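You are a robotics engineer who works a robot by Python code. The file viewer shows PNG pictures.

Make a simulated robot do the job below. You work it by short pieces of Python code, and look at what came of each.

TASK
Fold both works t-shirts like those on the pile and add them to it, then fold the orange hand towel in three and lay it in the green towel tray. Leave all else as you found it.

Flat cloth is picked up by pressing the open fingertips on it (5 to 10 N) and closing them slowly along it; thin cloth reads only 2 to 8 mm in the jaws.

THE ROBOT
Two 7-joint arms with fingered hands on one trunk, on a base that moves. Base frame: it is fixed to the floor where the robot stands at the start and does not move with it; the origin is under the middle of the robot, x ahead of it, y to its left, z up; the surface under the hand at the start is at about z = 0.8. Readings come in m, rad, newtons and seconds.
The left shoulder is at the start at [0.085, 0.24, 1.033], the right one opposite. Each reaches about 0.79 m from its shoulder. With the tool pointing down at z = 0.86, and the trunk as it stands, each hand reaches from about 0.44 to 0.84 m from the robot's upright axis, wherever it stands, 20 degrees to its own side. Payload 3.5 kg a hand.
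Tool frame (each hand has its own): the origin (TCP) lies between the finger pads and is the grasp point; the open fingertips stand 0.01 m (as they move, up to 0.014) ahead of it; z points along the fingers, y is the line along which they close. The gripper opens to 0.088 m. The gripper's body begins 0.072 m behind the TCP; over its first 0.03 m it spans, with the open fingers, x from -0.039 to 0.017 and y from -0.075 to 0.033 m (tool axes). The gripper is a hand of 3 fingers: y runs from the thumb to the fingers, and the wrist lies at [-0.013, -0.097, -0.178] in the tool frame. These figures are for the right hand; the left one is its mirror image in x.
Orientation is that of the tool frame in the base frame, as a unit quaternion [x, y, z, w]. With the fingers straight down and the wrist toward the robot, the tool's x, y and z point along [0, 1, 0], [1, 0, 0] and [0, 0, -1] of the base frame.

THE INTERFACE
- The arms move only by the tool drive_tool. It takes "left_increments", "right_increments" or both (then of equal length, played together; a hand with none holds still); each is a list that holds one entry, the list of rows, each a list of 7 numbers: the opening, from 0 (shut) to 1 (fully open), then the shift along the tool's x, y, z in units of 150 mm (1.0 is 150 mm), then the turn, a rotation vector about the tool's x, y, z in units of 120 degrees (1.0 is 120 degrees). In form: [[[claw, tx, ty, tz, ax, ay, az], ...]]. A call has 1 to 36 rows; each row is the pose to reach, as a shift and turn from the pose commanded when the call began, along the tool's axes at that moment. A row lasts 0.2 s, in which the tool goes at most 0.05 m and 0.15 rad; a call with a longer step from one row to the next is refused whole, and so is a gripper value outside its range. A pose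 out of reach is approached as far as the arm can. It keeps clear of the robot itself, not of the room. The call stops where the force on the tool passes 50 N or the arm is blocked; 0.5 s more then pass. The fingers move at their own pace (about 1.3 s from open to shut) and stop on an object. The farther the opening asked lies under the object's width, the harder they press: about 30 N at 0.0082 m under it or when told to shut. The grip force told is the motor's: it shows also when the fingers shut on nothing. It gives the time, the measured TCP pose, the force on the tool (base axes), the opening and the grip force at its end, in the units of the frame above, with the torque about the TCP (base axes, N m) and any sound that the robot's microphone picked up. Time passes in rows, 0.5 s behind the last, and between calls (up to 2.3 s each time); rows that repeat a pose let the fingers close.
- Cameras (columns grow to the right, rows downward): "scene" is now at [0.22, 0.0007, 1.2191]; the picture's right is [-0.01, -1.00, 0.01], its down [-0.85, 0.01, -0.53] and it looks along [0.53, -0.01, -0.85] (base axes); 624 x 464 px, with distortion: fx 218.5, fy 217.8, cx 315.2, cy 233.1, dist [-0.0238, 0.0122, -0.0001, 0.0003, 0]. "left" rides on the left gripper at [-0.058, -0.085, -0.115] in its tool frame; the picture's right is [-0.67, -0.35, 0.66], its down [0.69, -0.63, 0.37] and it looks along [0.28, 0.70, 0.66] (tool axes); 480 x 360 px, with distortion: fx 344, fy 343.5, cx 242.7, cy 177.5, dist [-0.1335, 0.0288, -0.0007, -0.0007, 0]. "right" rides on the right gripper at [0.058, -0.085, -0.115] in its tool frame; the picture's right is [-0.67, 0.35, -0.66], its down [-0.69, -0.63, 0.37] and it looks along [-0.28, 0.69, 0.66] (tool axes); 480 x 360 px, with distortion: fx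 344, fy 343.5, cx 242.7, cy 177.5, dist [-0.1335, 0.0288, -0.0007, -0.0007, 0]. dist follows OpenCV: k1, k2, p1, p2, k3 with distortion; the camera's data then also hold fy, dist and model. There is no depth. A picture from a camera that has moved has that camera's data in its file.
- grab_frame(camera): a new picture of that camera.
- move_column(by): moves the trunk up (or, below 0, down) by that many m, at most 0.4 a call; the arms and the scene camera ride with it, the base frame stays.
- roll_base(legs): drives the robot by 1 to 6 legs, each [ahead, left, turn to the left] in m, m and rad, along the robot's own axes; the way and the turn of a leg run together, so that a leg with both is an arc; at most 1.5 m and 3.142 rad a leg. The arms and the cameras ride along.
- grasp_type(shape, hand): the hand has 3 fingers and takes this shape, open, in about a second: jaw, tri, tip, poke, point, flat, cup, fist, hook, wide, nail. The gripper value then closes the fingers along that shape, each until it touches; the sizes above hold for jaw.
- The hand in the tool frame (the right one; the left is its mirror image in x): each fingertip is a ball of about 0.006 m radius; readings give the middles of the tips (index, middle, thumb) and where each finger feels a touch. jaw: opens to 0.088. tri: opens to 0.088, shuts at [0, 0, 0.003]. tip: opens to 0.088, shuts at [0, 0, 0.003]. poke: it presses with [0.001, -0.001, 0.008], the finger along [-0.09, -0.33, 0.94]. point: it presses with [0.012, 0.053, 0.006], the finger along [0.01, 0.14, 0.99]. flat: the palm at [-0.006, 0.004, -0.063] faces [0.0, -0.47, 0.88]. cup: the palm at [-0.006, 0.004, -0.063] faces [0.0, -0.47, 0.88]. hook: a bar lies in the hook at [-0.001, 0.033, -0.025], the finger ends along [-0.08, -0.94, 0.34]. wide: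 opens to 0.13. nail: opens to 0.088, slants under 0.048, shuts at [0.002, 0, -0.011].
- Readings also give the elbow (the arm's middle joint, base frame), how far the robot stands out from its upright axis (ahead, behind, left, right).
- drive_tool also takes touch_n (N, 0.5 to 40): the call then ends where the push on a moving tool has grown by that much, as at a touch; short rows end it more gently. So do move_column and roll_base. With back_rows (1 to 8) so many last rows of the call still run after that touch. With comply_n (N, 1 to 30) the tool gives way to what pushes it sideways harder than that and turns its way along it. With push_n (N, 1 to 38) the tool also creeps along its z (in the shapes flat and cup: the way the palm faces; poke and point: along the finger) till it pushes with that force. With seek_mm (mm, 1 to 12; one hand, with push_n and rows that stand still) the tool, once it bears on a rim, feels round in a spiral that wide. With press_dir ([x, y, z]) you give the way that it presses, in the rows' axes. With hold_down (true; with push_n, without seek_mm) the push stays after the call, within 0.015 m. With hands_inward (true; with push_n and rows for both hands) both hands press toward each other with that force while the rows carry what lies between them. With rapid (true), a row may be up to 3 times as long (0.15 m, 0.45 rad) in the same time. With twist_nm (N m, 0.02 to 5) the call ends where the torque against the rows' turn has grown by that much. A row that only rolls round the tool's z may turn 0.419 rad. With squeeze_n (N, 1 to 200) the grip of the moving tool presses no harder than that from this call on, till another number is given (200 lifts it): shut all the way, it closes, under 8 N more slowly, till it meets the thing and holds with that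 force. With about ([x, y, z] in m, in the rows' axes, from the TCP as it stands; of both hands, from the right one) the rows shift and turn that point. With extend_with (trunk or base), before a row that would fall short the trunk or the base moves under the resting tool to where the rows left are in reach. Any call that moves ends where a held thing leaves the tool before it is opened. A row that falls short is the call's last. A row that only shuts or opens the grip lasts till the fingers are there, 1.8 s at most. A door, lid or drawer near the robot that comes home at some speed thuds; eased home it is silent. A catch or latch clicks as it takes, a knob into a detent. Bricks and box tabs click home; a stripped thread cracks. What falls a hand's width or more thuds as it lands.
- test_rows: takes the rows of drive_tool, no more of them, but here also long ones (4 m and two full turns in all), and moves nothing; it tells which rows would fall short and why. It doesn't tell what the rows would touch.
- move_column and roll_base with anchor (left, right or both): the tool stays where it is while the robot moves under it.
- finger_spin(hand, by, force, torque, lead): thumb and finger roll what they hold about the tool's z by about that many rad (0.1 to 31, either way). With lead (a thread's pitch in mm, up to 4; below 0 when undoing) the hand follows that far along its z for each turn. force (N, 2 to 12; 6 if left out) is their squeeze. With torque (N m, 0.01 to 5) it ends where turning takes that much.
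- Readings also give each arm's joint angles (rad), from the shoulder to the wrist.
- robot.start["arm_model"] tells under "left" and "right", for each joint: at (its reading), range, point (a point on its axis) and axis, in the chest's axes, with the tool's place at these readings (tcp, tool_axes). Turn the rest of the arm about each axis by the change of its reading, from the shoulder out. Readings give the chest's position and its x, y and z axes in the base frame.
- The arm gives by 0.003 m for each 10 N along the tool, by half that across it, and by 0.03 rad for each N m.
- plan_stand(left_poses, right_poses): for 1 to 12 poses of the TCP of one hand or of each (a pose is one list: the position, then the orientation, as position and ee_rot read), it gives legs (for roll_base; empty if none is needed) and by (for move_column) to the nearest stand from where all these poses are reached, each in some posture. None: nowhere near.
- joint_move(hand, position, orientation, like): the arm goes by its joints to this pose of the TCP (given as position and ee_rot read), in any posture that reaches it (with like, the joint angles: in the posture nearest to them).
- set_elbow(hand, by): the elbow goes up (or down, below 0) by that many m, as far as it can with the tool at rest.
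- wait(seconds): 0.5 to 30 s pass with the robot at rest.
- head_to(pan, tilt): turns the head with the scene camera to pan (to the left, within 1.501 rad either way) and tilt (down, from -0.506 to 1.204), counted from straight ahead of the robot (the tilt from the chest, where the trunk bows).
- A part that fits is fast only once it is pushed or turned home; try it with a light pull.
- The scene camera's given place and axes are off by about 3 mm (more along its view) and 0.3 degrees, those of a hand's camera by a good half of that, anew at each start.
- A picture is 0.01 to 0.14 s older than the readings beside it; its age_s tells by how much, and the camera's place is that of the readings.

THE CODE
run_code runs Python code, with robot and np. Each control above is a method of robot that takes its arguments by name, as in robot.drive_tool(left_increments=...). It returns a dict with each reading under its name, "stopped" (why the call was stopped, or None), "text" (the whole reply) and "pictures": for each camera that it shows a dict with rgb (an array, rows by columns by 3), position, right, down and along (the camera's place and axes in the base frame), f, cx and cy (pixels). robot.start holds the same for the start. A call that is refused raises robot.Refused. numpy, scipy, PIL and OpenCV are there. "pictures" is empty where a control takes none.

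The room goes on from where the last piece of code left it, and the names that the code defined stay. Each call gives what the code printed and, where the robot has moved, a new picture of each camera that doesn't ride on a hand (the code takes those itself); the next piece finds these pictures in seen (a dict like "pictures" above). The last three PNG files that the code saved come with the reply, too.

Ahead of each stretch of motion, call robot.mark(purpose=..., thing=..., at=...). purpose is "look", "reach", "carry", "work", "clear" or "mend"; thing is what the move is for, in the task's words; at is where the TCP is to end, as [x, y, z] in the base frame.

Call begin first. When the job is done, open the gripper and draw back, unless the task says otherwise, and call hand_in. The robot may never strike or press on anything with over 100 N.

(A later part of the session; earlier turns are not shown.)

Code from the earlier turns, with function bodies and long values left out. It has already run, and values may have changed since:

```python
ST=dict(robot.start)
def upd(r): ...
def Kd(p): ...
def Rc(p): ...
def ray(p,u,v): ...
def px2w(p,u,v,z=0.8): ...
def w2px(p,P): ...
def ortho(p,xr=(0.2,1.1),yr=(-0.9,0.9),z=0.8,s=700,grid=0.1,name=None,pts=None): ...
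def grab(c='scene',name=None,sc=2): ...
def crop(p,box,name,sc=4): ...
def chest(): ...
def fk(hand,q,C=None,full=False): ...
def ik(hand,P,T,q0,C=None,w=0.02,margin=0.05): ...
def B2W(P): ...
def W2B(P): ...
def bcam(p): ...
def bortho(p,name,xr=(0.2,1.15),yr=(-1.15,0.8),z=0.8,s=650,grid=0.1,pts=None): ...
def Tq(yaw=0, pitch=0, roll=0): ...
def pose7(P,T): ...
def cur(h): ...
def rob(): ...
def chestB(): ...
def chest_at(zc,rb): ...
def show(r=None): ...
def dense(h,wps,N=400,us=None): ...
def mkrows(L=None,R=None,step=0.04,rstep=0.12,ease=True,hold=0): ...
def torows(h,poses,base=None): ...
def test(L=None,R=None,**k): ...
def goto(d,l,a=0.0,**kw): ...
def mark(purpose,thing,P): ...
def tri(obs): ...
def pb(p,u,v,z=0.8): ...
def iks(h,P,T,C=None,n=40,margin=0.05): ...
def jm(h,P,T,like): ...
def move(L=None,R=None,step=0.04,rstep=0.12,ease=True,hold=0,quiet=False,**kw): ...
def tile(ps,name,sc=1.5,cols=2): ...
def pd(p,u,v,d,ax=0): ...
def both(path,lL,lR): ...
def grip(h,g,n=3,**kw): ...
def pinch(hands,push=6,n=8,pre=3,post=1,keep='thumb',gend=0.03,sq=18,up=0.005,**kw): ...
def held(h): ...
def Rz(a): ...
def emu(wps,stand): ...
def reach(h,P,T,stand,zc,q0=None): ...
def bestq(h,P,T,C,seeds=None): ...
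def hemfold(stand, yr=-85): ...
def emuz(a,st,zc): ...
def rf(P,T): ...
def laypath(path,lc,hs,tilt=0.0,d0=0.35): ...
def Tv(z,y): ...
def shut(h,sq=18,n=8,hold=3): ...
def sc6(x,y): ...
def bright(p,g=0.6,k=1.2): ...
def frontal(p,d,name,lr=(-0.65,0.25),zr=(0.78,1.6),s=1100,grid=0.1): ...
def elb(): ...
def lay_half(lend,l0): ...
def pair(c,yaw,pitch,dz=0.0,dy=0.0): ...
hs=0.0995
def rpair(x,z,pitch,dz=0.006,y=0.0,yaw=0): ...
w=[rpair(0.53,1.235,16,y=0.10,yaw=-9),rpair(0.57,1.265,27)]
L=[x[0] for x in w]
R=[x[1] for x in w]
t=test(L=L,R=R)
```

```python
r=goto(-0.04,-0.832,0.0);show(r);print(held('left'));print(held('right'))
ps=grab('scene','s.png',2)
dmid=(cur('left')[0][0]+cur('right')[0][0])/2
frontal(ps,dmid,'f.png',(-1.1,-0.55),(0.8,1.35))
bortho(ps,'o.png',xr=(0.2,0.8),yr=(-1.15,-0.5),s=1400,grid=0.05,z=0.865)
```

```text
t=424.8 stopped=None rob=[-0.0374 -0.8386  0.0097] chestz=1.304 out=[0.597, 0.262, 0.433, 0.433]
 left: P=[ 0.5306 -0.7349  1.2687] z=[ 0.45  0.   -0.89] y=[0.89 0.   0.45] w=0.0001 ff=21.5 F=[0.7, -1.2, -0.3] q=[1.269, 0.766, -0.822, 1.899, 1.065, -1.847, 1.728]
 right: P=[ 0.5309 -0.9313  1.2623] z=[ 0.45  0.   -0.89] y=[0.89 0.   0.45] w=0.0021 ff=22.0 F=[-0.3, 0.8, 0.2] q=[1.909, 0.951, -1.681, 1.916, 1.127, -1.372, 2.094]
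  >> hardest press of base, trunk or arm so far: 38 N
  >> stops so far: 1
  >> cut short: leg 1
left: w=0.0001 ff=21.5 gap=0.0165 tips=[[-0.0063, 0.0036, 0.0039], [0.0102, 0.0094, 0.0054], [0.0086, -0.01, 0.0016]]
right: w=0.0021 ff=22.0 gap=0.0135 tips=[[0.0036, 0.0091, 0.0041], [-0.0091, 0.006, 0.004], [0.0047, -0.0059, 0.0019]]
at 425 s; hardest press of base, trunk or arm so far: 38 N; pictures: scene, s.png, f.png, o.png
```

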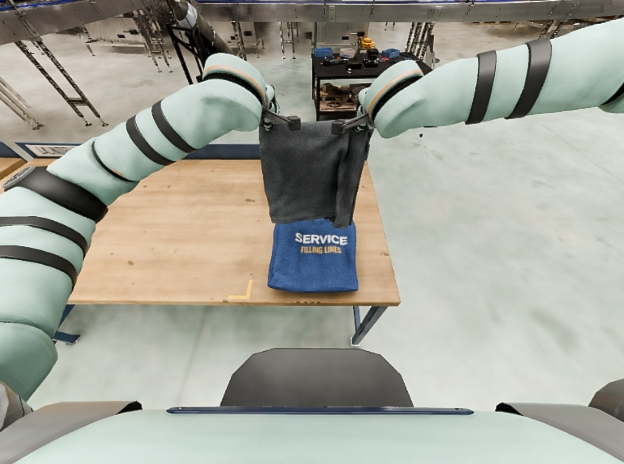

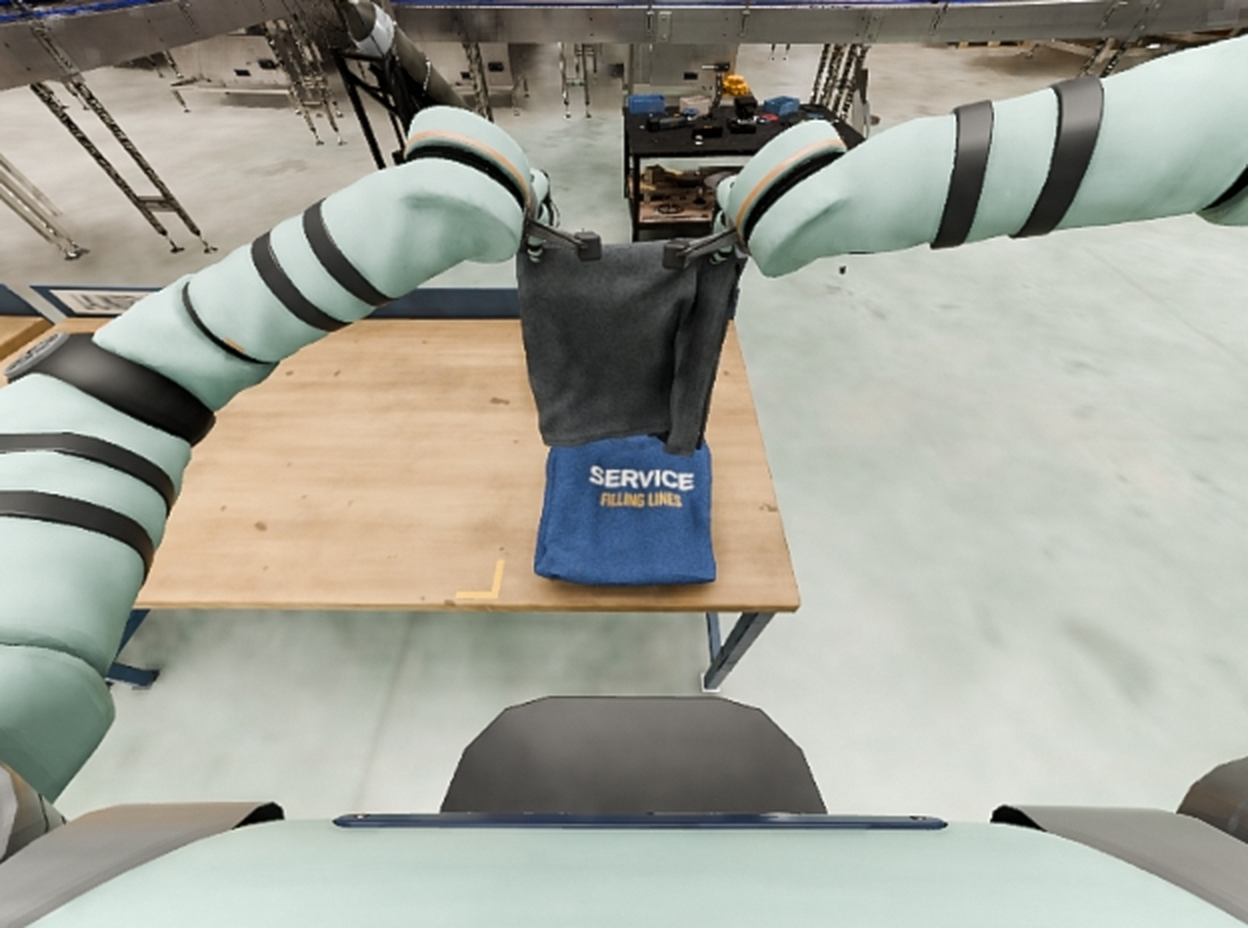

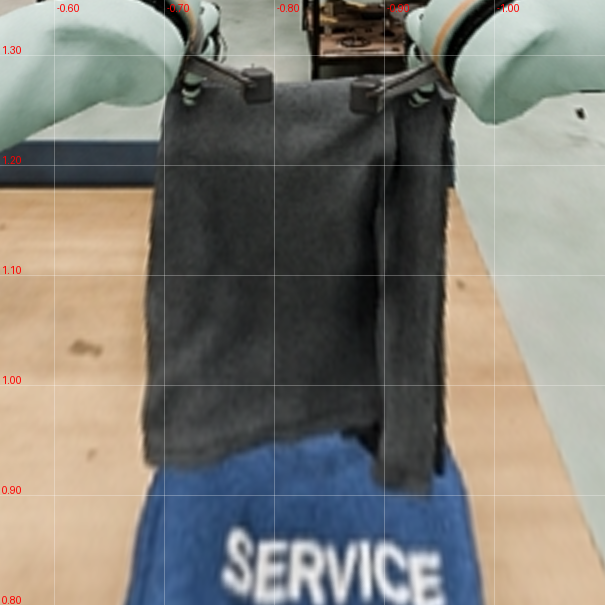

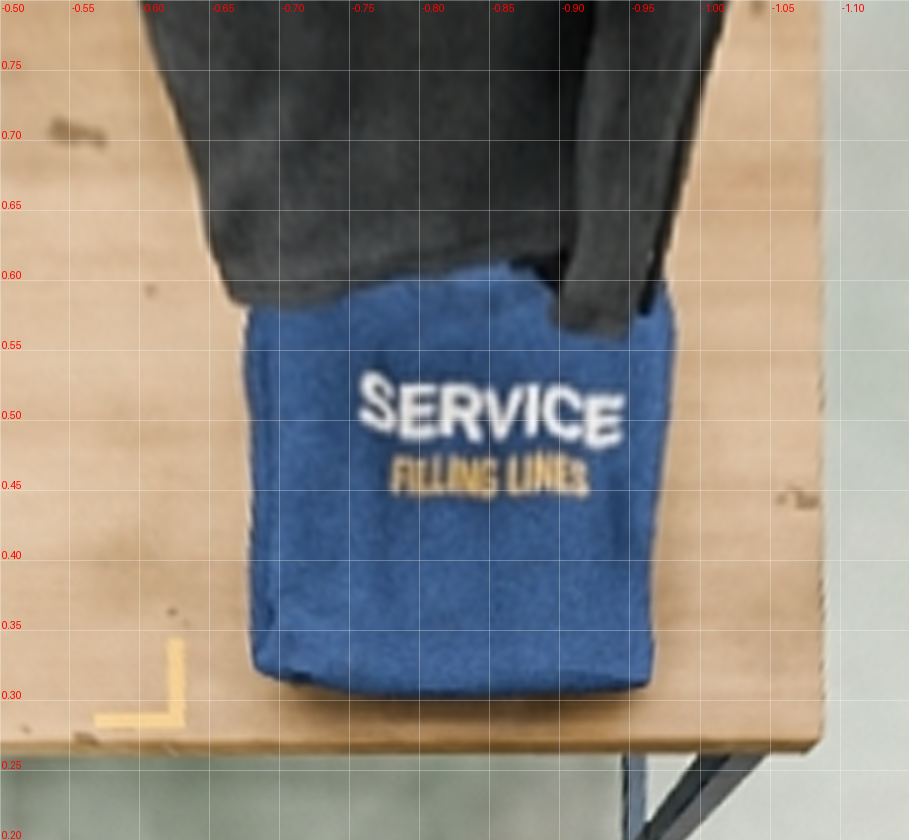

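```python
print([l for l in r['text'].split('\n') if 'short' in l or 'leg' in l])
path=[(0.62,1.268,34),(0.685,1.248,40),(0.675,1.197,40),(0.55,1.074,36),(0.428,0.958,32),(0.355,0.905,28)]
a=laypath(path,-0.833,0.0985,0.0)
a['L']=[(P+np.array([-0.004*(i>=3),0,0.004*(i<3)]),T) for i,(P,T) in enumerate(a['L'])]
t=test(**a)
if 'every row' in t['text']:
    mark('carry','grey works t-shirt',[0.355,-0.735,0.905])
    r=move(L=a['L'][:3],R=a['R'][:3],step=0.022);print(elb());print(held('left'));print(held('right'))
    ps=grab('scene','s.png',2)
    crop(ps,(230,110,400,310),'c.png',5)
```

```text
['cut short: leg 1']
19 rows: every row is in reach
left fingertips at the last pose, as now bent (base frame): [[0.42, -0.703, 0.902], [0.424, -0.686, 0.904], [0.406, -0.69, 0.898]]
right fingertips at the last pose, as now bent (base frame): [[0.444, -0.888, 0.906], [0.443, -0.902, 0.905], [0.43, -0.888, 0.901]]
t=430.6 stopped=None rob=[-0.0377 -0.8381  0.0097] chestz=1.304 out=[0.735, 0.262, 0.39, 0.381]
 left: P=[ 0.6751 -0.7315  1.2   ] z=[ 0.64  0.   -0.77] y=[ 0.77 -0.    0.64] w=0.0001 ff=22.2 F=[0.3, -1.3, -0.9] q=[1.232, 0.571, -0.965, 1.297, 0.384, -1.1, 1.529]
 right: P=[ 0.6751 -0.927   1.1972] z=[ 0.64 -0.   -0.77] y=[0.77 0.   0.64] w=0.0021 ff=21.9 F=[-0.7, 0.4, -0.4] q=[1.641, 0.66, -1.689, 1.306, 0.562, -1.037, 2.084]
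  >> left joints allow a turn about the tool's z of: [0.873, -1.396]
  >> right joints allow a turn about the tool's z of: [1.396, -1.745]
  >> hardest press of base, trunk or arm so far: 38 N
  >> stops so far: 1
[[0.278, -0.518, 1.248], [0.295, -1.141, 1.361]]
left: w=0.0001 ff=22.2 gap=0.0165 tips=[[-0.0063, 0.0036, 0.0039], [0.0102, 0.0094, 0.0054], [0.0088, -0.01, 0.0013]]
right: w=0.0021 ff=21.9 gap=0.0129 tips=[[0.0036, 0.0091, 0.0041], [-0.0105, 0.0075, 0.0033], [0.0047, -0.0046, 0.0023]]
at 431 s; hardest press of base, trunk or arm so far: 38 N; pictures: scene, s.png, c.png
```

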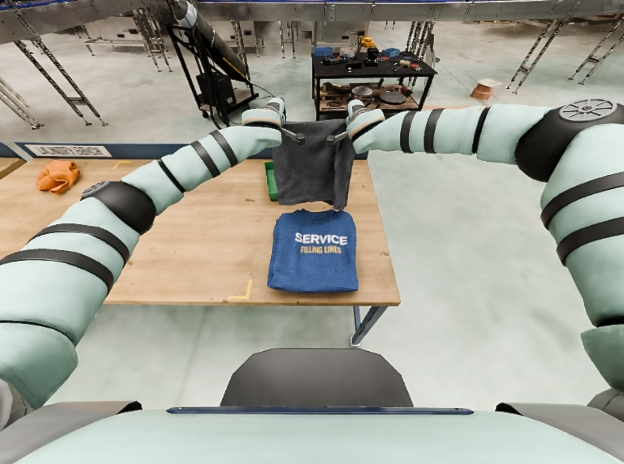

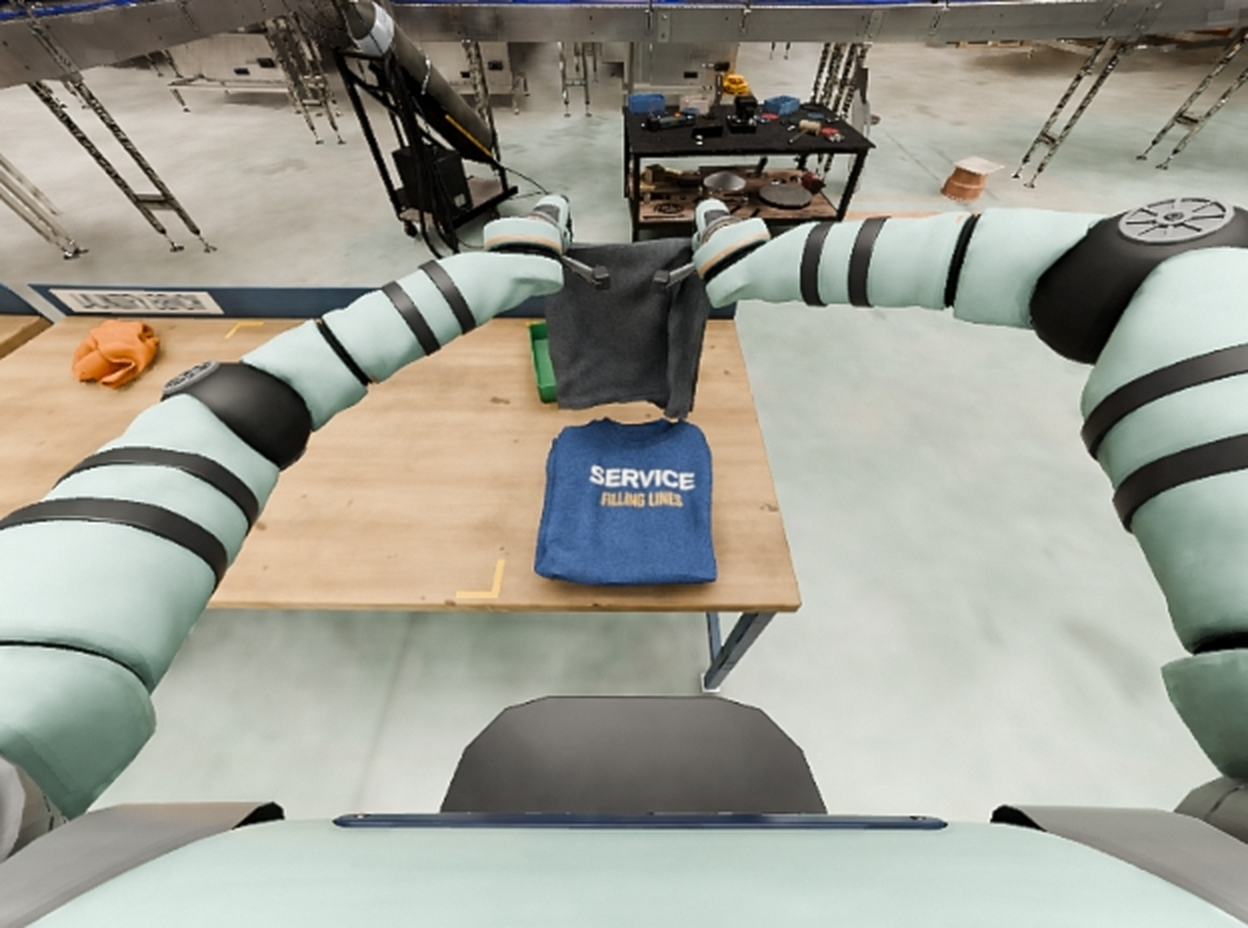

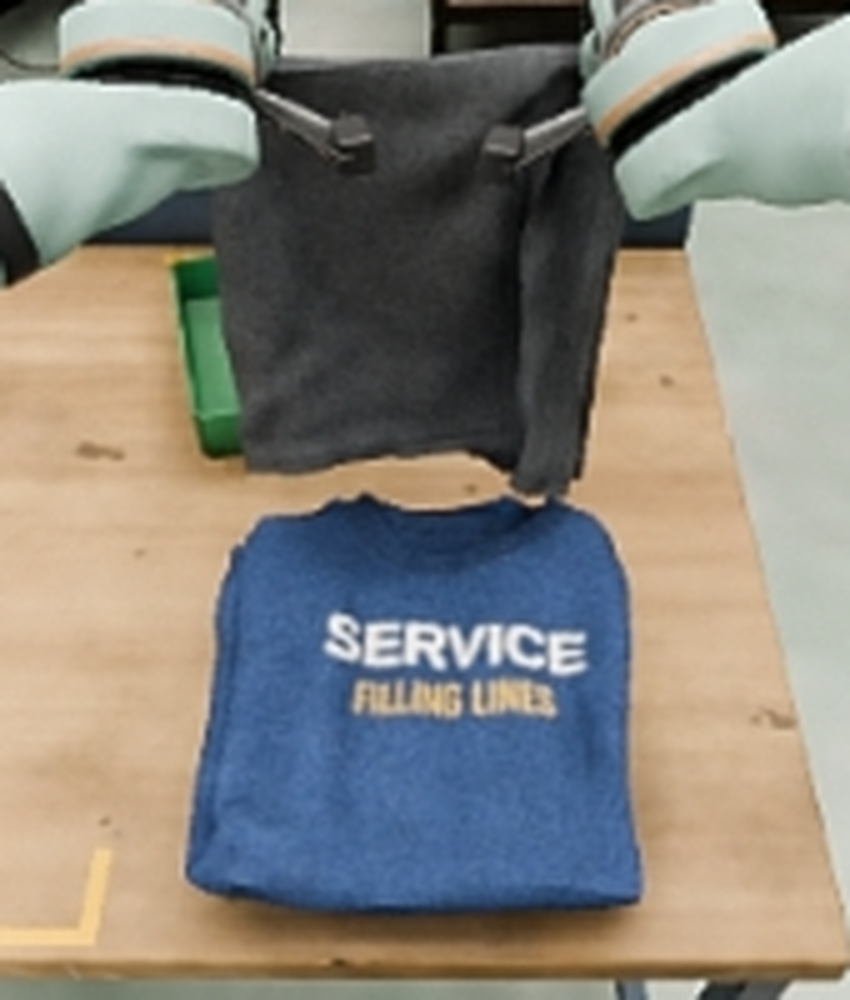

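```python
print(pd(ps,285,204,0.675),pd(ps,315,202,0.675),pd(ps,339,209,0.665))
path=[(0.664,1.172,40),(0.55,1.064,36),(0.432,0.956,32),(0.357,0.906,28)]
a=laypath(path,-0.834,0.0985,0.0)
a['L']=[(P+np.array([-0.004*(i>=1),0,0.003*(i<1)]),T) for i,(P,T) in enumerate(a['L'])]
t=test(**a)
if 'every row' in t['text']:
    r=move(**a,step=0.022);print(elb());print(held('left'));print(held('right'))
    ps=grab('scene','s.png',2);pl=grab('left');pr=grab('right');tile([pl,pr],'t.png',sc=1.5)
    bortho(ps,'o.png',xr=(0.2,0.8),yr=(-1.15,-0.5),s=1400,grid=0.05,z=0.885)
```

```text
[ 0.675  -0.7085  0.8711] [ 0.675  -0.8307  0.8831] [ 0.665  -0.9293  0.8535]
13 rows: every row is in reach
left fingertips at the last pose, as now bent (base frame): [[0.422, -0.708, 0.904], [0.426, -0.691, 0.906], [0.408, -0.694, 0.9]]
right fingertips at the last pose, as now bent (base frame): [[0.447, -0.893, 0.907], [0.446, -0.907, 0.906], [0.434, -0.893, 0.902]]
t=436.9 stopped=None rob=[-0.0377 -0.8381  0.0097] chestz=1.303 out=[0.42, 0.262, 0.446, 0.439]
 left: P=[ 0.3533 -0.737   0.9069] z=[ 0.47  0.   -0.88] y=[0.88 0.01 0.47] w=0.0001 ff=22.2 F=[0.0, -0.9, 0.0] q=[0.372, 0.6, -1.216, 1.977, -0.154, -1.562, 1.983]
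 right: P=[ 0.3581 -0.9351  0.9065] z=[ 0.48  0.01 -0.88] y=[0.88 0.   0.48] w=0.002 ff=21.8 F=[-0.4, 1.7, 0.5] q=[0.867, 0.653, -1.754, 1.976, 0.223, -1.895, 2.602]
  >> left joints allow a turn about the tool's z of: [4.189, -1.222]
  >> right joints allow a turn about the tool's z of: [1.396, -2.094]
  >> hardest press of base, trunk or arm so far: 38 N
  >> stops so far: 1
[[0.092, -0.453, 1.064], [0.215, -1.203, 1.144]]
left: w=0.0001 ff=22.2 gap=0.0161 tips=[[-0.0063, 0.0036, 0.0039], [0.0098, 0.0085, 0.0048], [0.0088, -0.01, 0.0013]]
right: w=0.002 ff=21.8 gap=0.0135 tips=[[0.0036, 0.0091, 0.0041], [-0.0091, 0.0064, 0.0035], [0.0039, -0.0058, 0.0023]]
at 437 s; hardest press of base, trunk or arm so far: 38 N; pictures: scene, s.png, t.png, o.png
```

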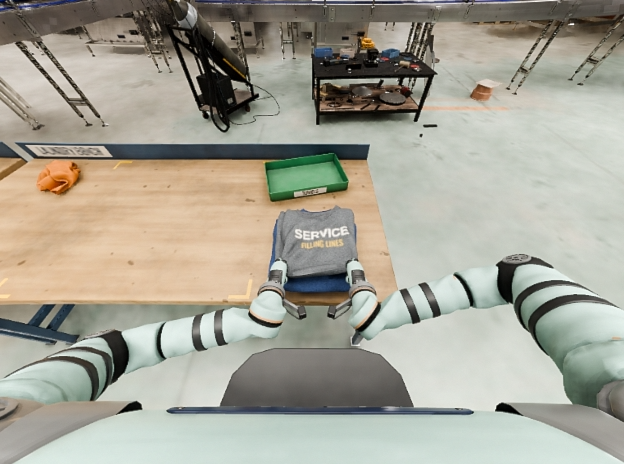

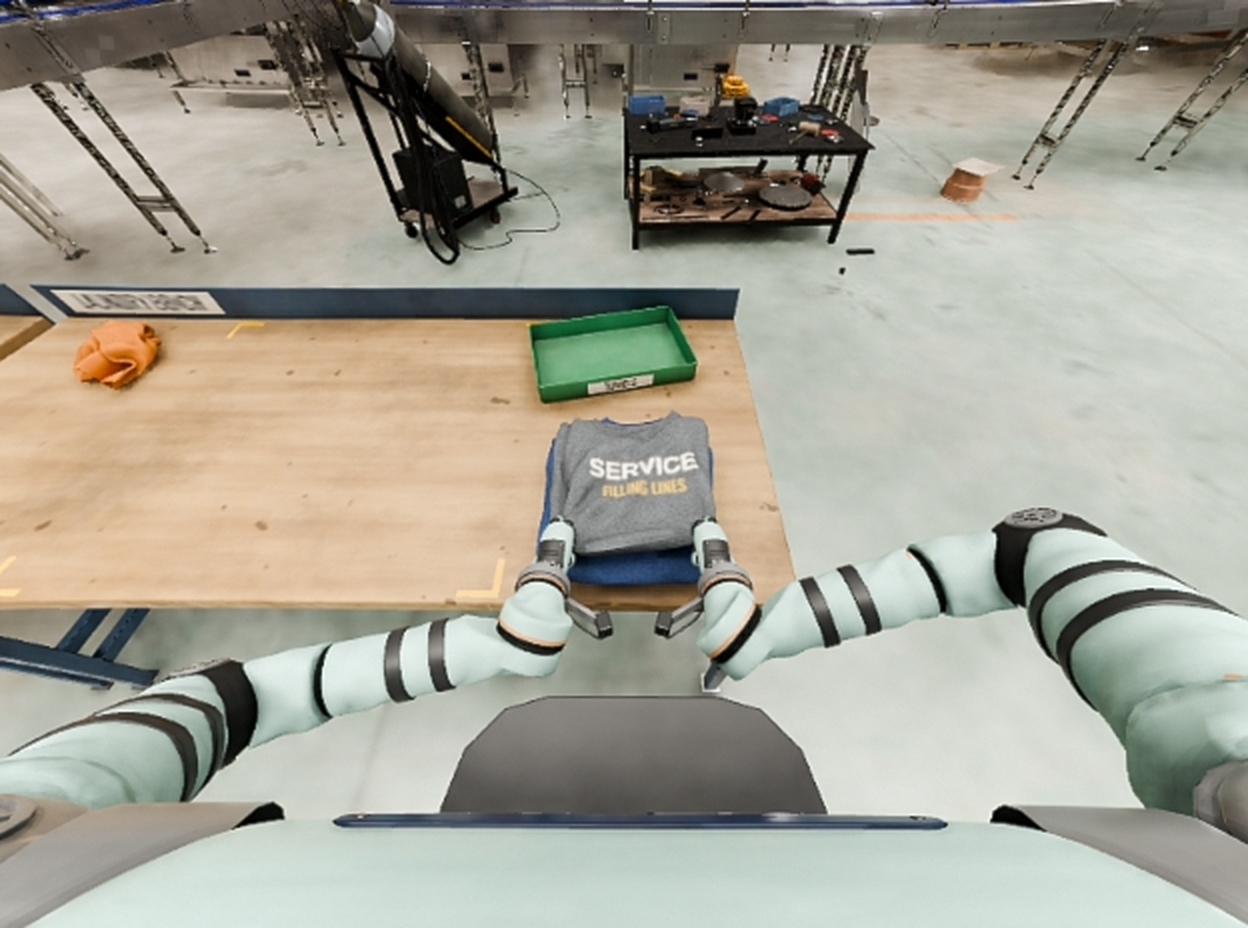

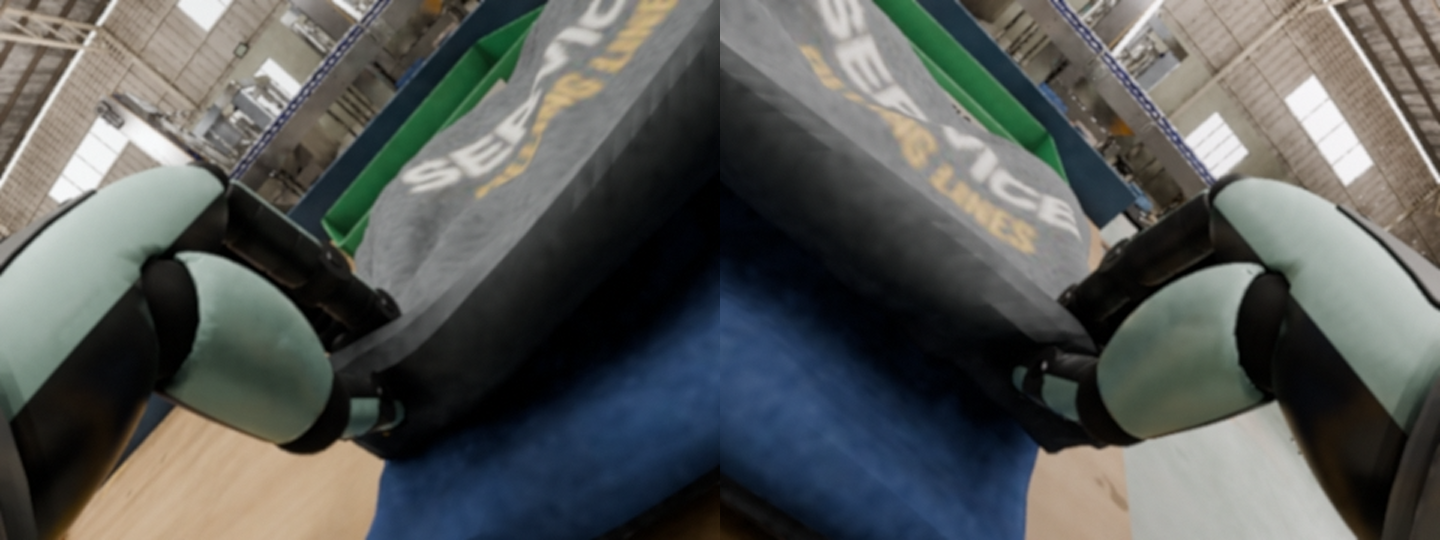

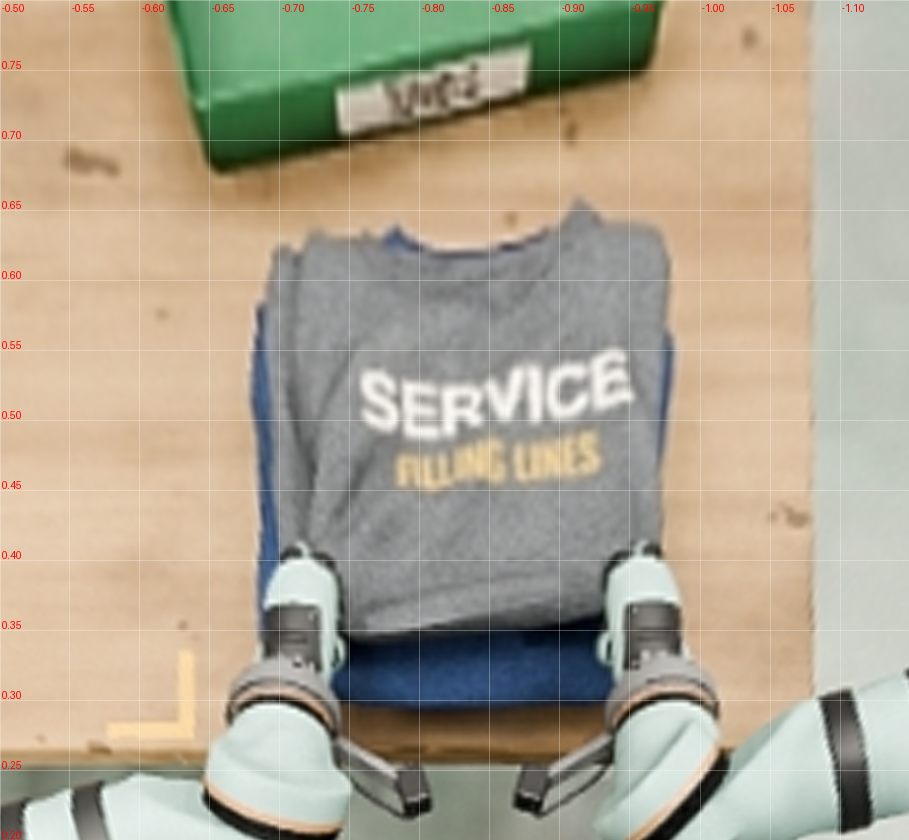

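```python
L=[([0.348,-0.736,0.897],Tq(0,26),0.0),([0.345,-0.736,0.897],Tq(0,24),0.34),([0.315,-0.736,0.898],Tq(0,18),0.38),([0.275,-0.73,0.905],Tq(0,14),0.4),([0.265,-0.70,0.96],Tq(0,14),0.4)]
R=[([0.350,-0.934,0.897],Tq(0,26),0.0),([0.347,-0.934,0.897],Tq(0,24),0.34),([0.317,-0.934,0.898],Tq(0,18),0.38),([0.277,-0.94,0.905],Tq(0,14),0.4),([0.267,-0.97,0.96],Tq(0,14),0.4)]
t=test(L=L,R=R)
if 'every row' in t['text']:
    mark('clear','grey works t-shirt',[0.265,-0.70,0.96])
    r=move(L=L[:2],R=R[:2],step=0.006,hold=2)
    if not r['bad']: r=move(L=L[2:],R=R[2:],step=0.02)
    print(elb())
    ps=grab('scene','s.png',2);pl=grab('left');pr=grab('right');tile([pl,pr],'t.png',sc=1.5)
    bortho(ps,'o.png',xr=(0.2,0.8),yr=(-1.15,-0.5),s=1400,grid=0.05,z=0.88)
```

```text
8 rows: every row is in reach
left fingertips at the last pose, as now bent (base frame): [[0.33, -0.678, 0.956], [0.334, -0.662, 0.956], [0.316, -0.665, 0.955]]
right fingertips at the last pose, as now bent (base frame): [[0.359, -0.935, 0.958], [0.357, -0.949, 0.958], [0.344, -0.936, 0.956]]
t=439.2 stopped=None rob=[-0.0377 -0.8381  0.0097] chestz=1.304 out=[0.421, 0.263, 0.449, 0.438]
 left: P=[ 0.3447 -0.7361  0.8963] z=[ 0.41 -0.01 -0.91] y=[ 0.91 -0.01  0.41] w=0.0282 ff=0.1 F=[-0.6, 0.6, -0.5] q=[0.379, 0.614, -1.223, 1.986, -0.075, -1.555, 1.963]
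 right: P=[ 0.3441 -0.9324  0.8959] z=[ 0.4  -0.   -0.92] y=[0.92 0.   0.4 ] w=0.0293 ff=0.0 F=[0.1, 0.2, -0.2] q=[0.857, 0.649, -1.737, 1.988, 0.293, -1.874, 2.566]
  >> left joints allow a turn about the tool's z of: [4.189, -1.222]
  >> right joints allow a turn about the tool's z of: [1.396, -4.712]
  >> hardest press of base, trunk or arm so far: 38 N
  >> stops so far: 1
t=441.6 stopped=None rob=[-0.0377 -0.8381  0.0097] chestz=1.304 out=[0.35, 0.263, 0.493, 0.494]
 left: P=[ 0.2647 -0.6996  0.9602] z=[ 0.24  0.   -0.97] y=[0.97 0.   0.24] w=0.0352 ff=0.0 F=[-1.3, -0.7, 0.5] q=[0.213, 0.744, -1.079, 2.426, 0.241, -1.854, 1.847]
 right: P=[ 0.2674 -0.9691  0.9597] z=[ 0.25 -0.   -0.97] y=[0.97 0.   0.25] w=0.0347 ff=0.0 F=[0.1, 0.7, -0.1] q=[0.796, 0.859, -1.648, 2.431, 0.534, -2.105, 2.543]
  >> left joints allow a turn about the tool's z of: [2.094, -1.047]
  >> right joints allow a turn about the tool's z of: [1.396, -4.363]
  >> hardest press of base, trunk or arm so far: 38 N
  >> stops so far: 1
[[0.05, -0.413, 1.077], [0.183, -1.26, 1.165]]
at 442 s; hardest press of base, trunk or arm so far: 38 N; pictures: scene, s.png, t.png, o.png
```

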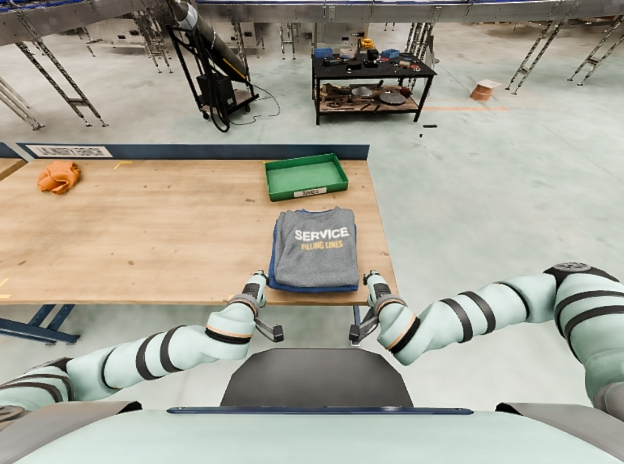

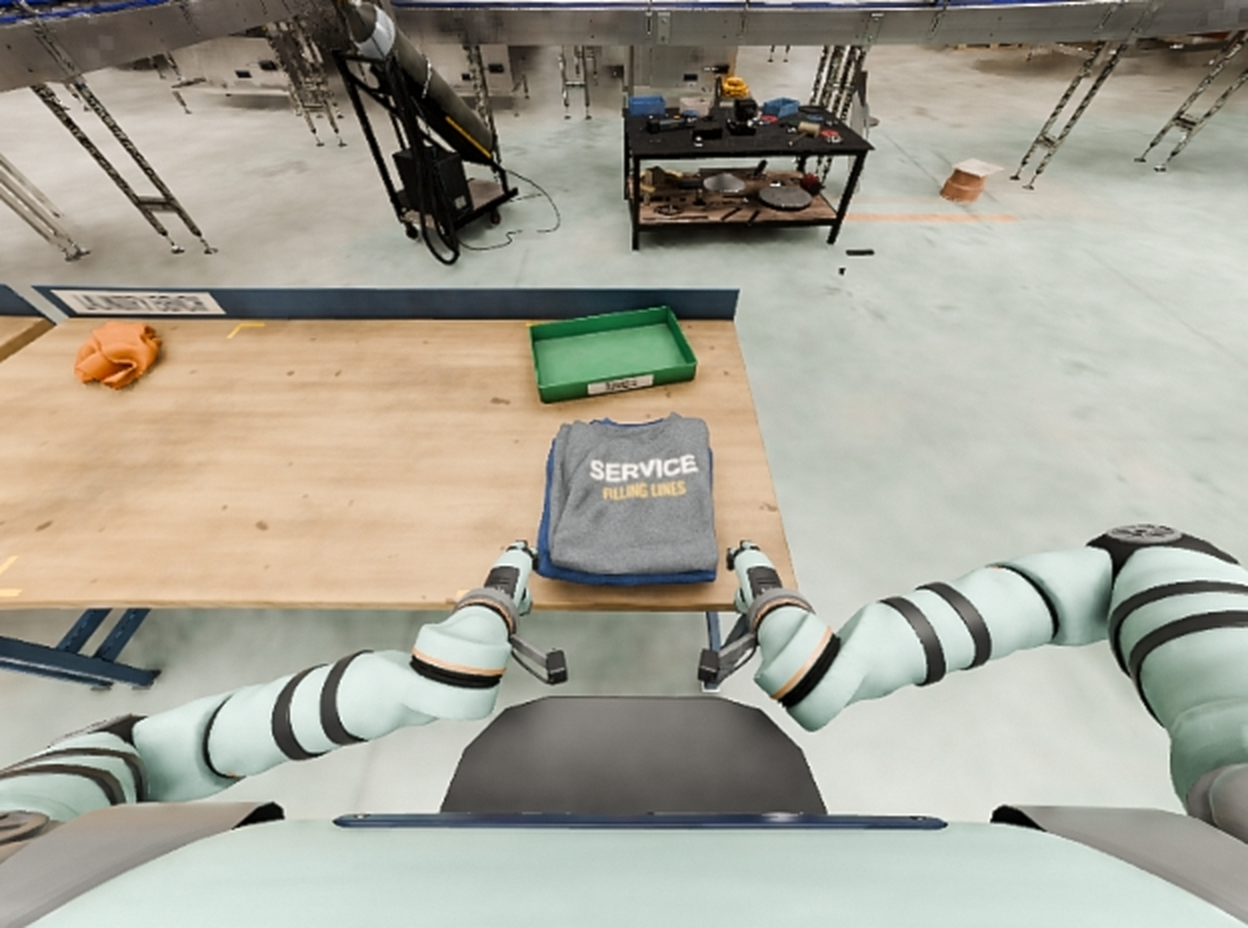

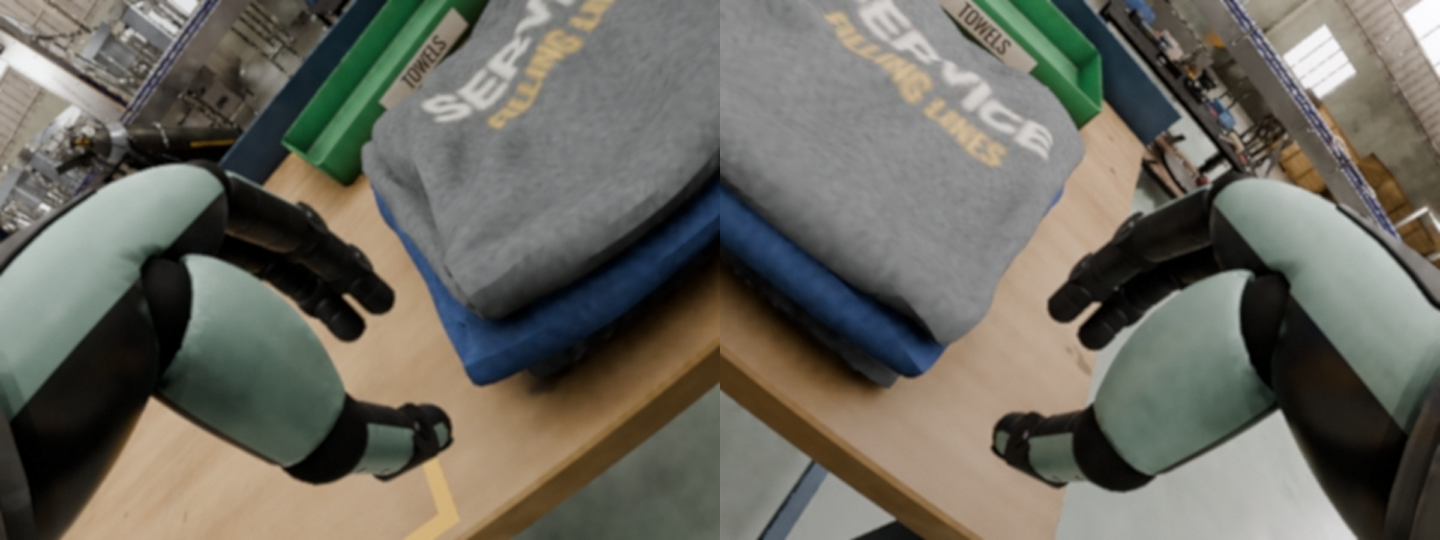

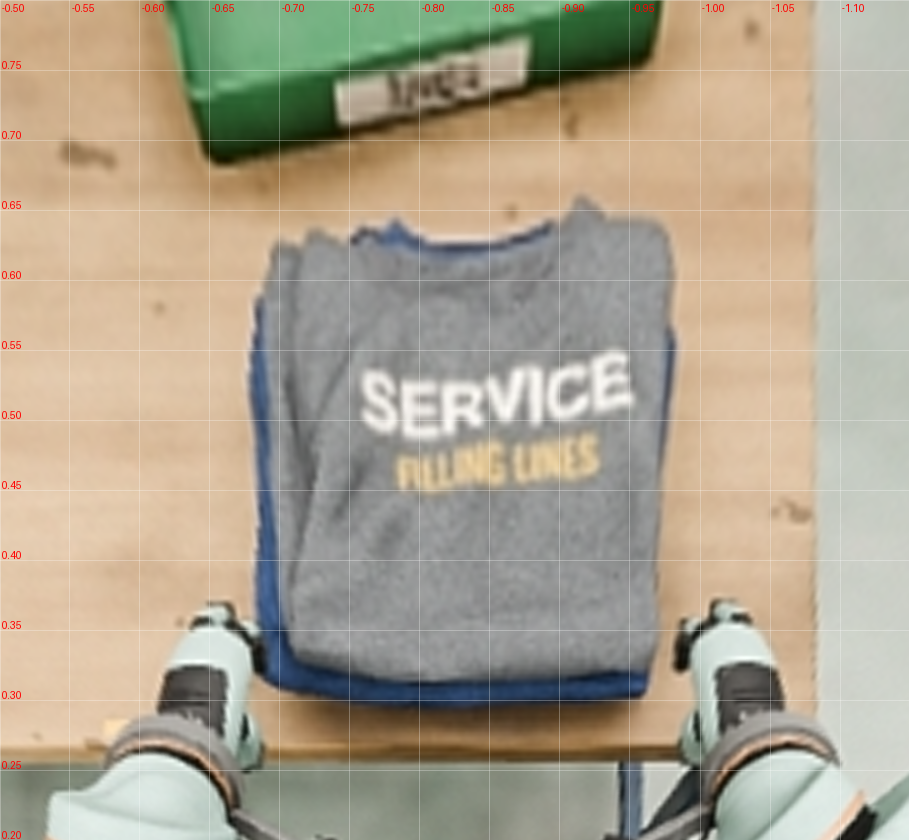

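```python
crop(ps,(255,145,360,210),'c.png',11)
ps_tray=ps
```

```text
at 442 s; hardest press of base, trunk or arm so far: 38 N; pictures: c.png
```

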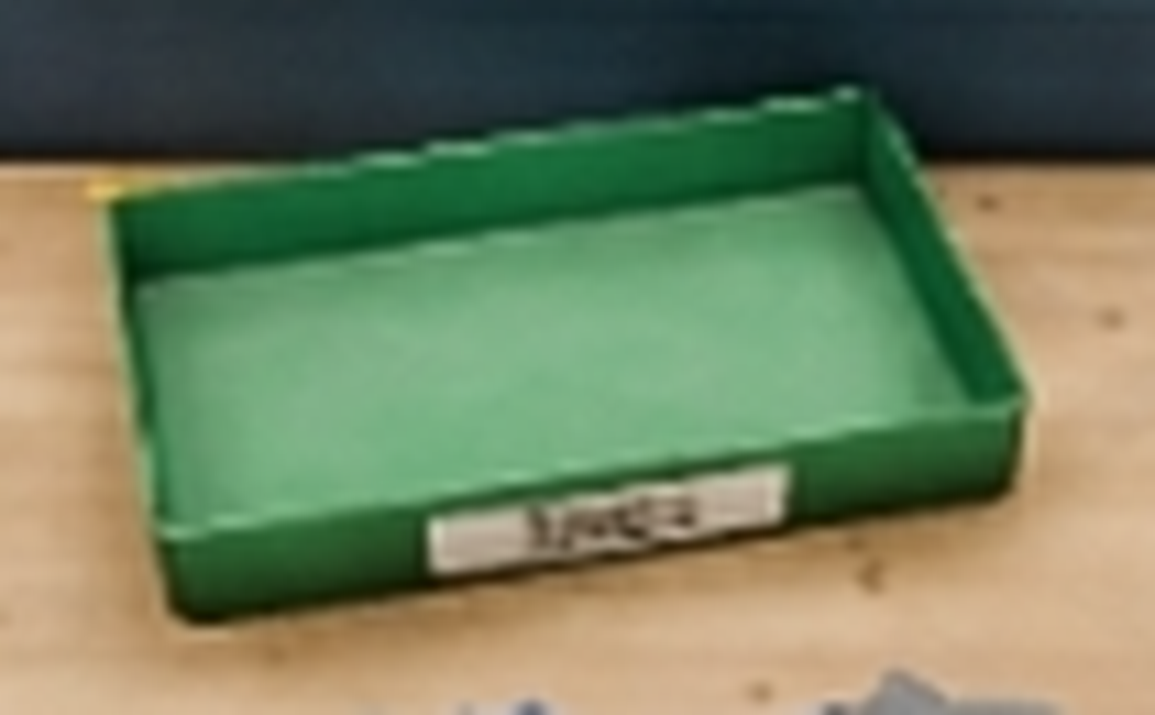

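```python
def cp(x,y): return (255+x/11-0.5,145+y/11-0.5)
for nm,(x,y),z in [('floor far-left',(135,285),0.803),('floor far-right',(858,185),0.803),('base near-left',(178,622),0.8),('base near-right',(1012,492),0.8)]:
    print(nm,pb(ps,*cp(x,y),z))
for z in (0.855,0.86,0.865):
    print(z,[pb(ps,*cp(x,y),z)[:2].round(3).tolist() for x,y in [(108,198),(866,92),(1022,402),(162,535)]])
print(rob(),ST['chest position'])
```

```text
floor far-left [ 0.9916 -0.5761  0.803 ]
floor far-right [ 1.074  -0.9235  0.803 ]
base near-left [ 0.7662 -0.6258  0.8   ]
base near-right [ 0.8497 -0.9818  0.8   ]
0.855 [[0.986, -0.574], [1.073, -0.924], [0.843, -0.979], [0.759, -0.629]]
0.86 [[0.979, -0.576], [1.065, -0.923], [0.837, -0.978], [0.754, -0.631]]
0.865 [[0.972, -0.578], [1.058, -0.923], [0.831, -0.977], [0.748, -0.632]]
[-0.0377 -0.8381  0.0097] [0.0132, -0.8381, 1.3036]
at 442 s; hardest press of base, trunk or arm so far: 38 N; pictures: none, as the robot has not moved
```

```python
mark('reach','orange hand towel',[0.79,0.385,0.86])
r=goto(0.035,0.20,0.0);show(r)
ps=grab('scene','s.png',2)
bortho(ps,'o.png',xr=(0.65,1.1),yr=(0.2,0.7),s=1800,grid=0.05,z=0.815)
u,v=w2px(ps,B2W([0.89,0.445,0.83]))[0];print(u,v)
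crop(ps,(int(u)-40,int(v)-35,int(u)+40,int(v)+35),'c.png',12)
ps_t0=ps
```

```text
t=446.8 stopped=None rob=[ 0.0403  0.2117 -0.0113] chestz=1.305 out=[0.35, 0.259, 0.495, 0.492]
 left: P=[0.3471 0.3439 0.9601] z=[ 0.24 -0.01 -0.97] y=[ 0.97 -0.01  0.24] w=0.0352 ff=0.1 F=[0.1, -0.4, -0.5] q=[0.215, 0.742, -1.077, 2.426, 0.243, -1.857, 1.847]
 right: P=[0.3434 0.0746 0.9602] z=[ 0.24 -0.01 -0.97] y=[ 0.97 -0.01  0.24] w=0.0347 ff=0.0 F=[0.3, 0.4, 0.4] q=[0.796, 0.859, -1.648, 2.431, 0.536, -2.107, 2.543]
  >> hardest press of base, trunk or arm so far: 38 N
  >> stops so far: 1
263.434346855657 189.93851047318333
at 447 s; hardest press of base, trunk or arm so far: 38 N; pictures: scene, s.png, o.png, c.png
```

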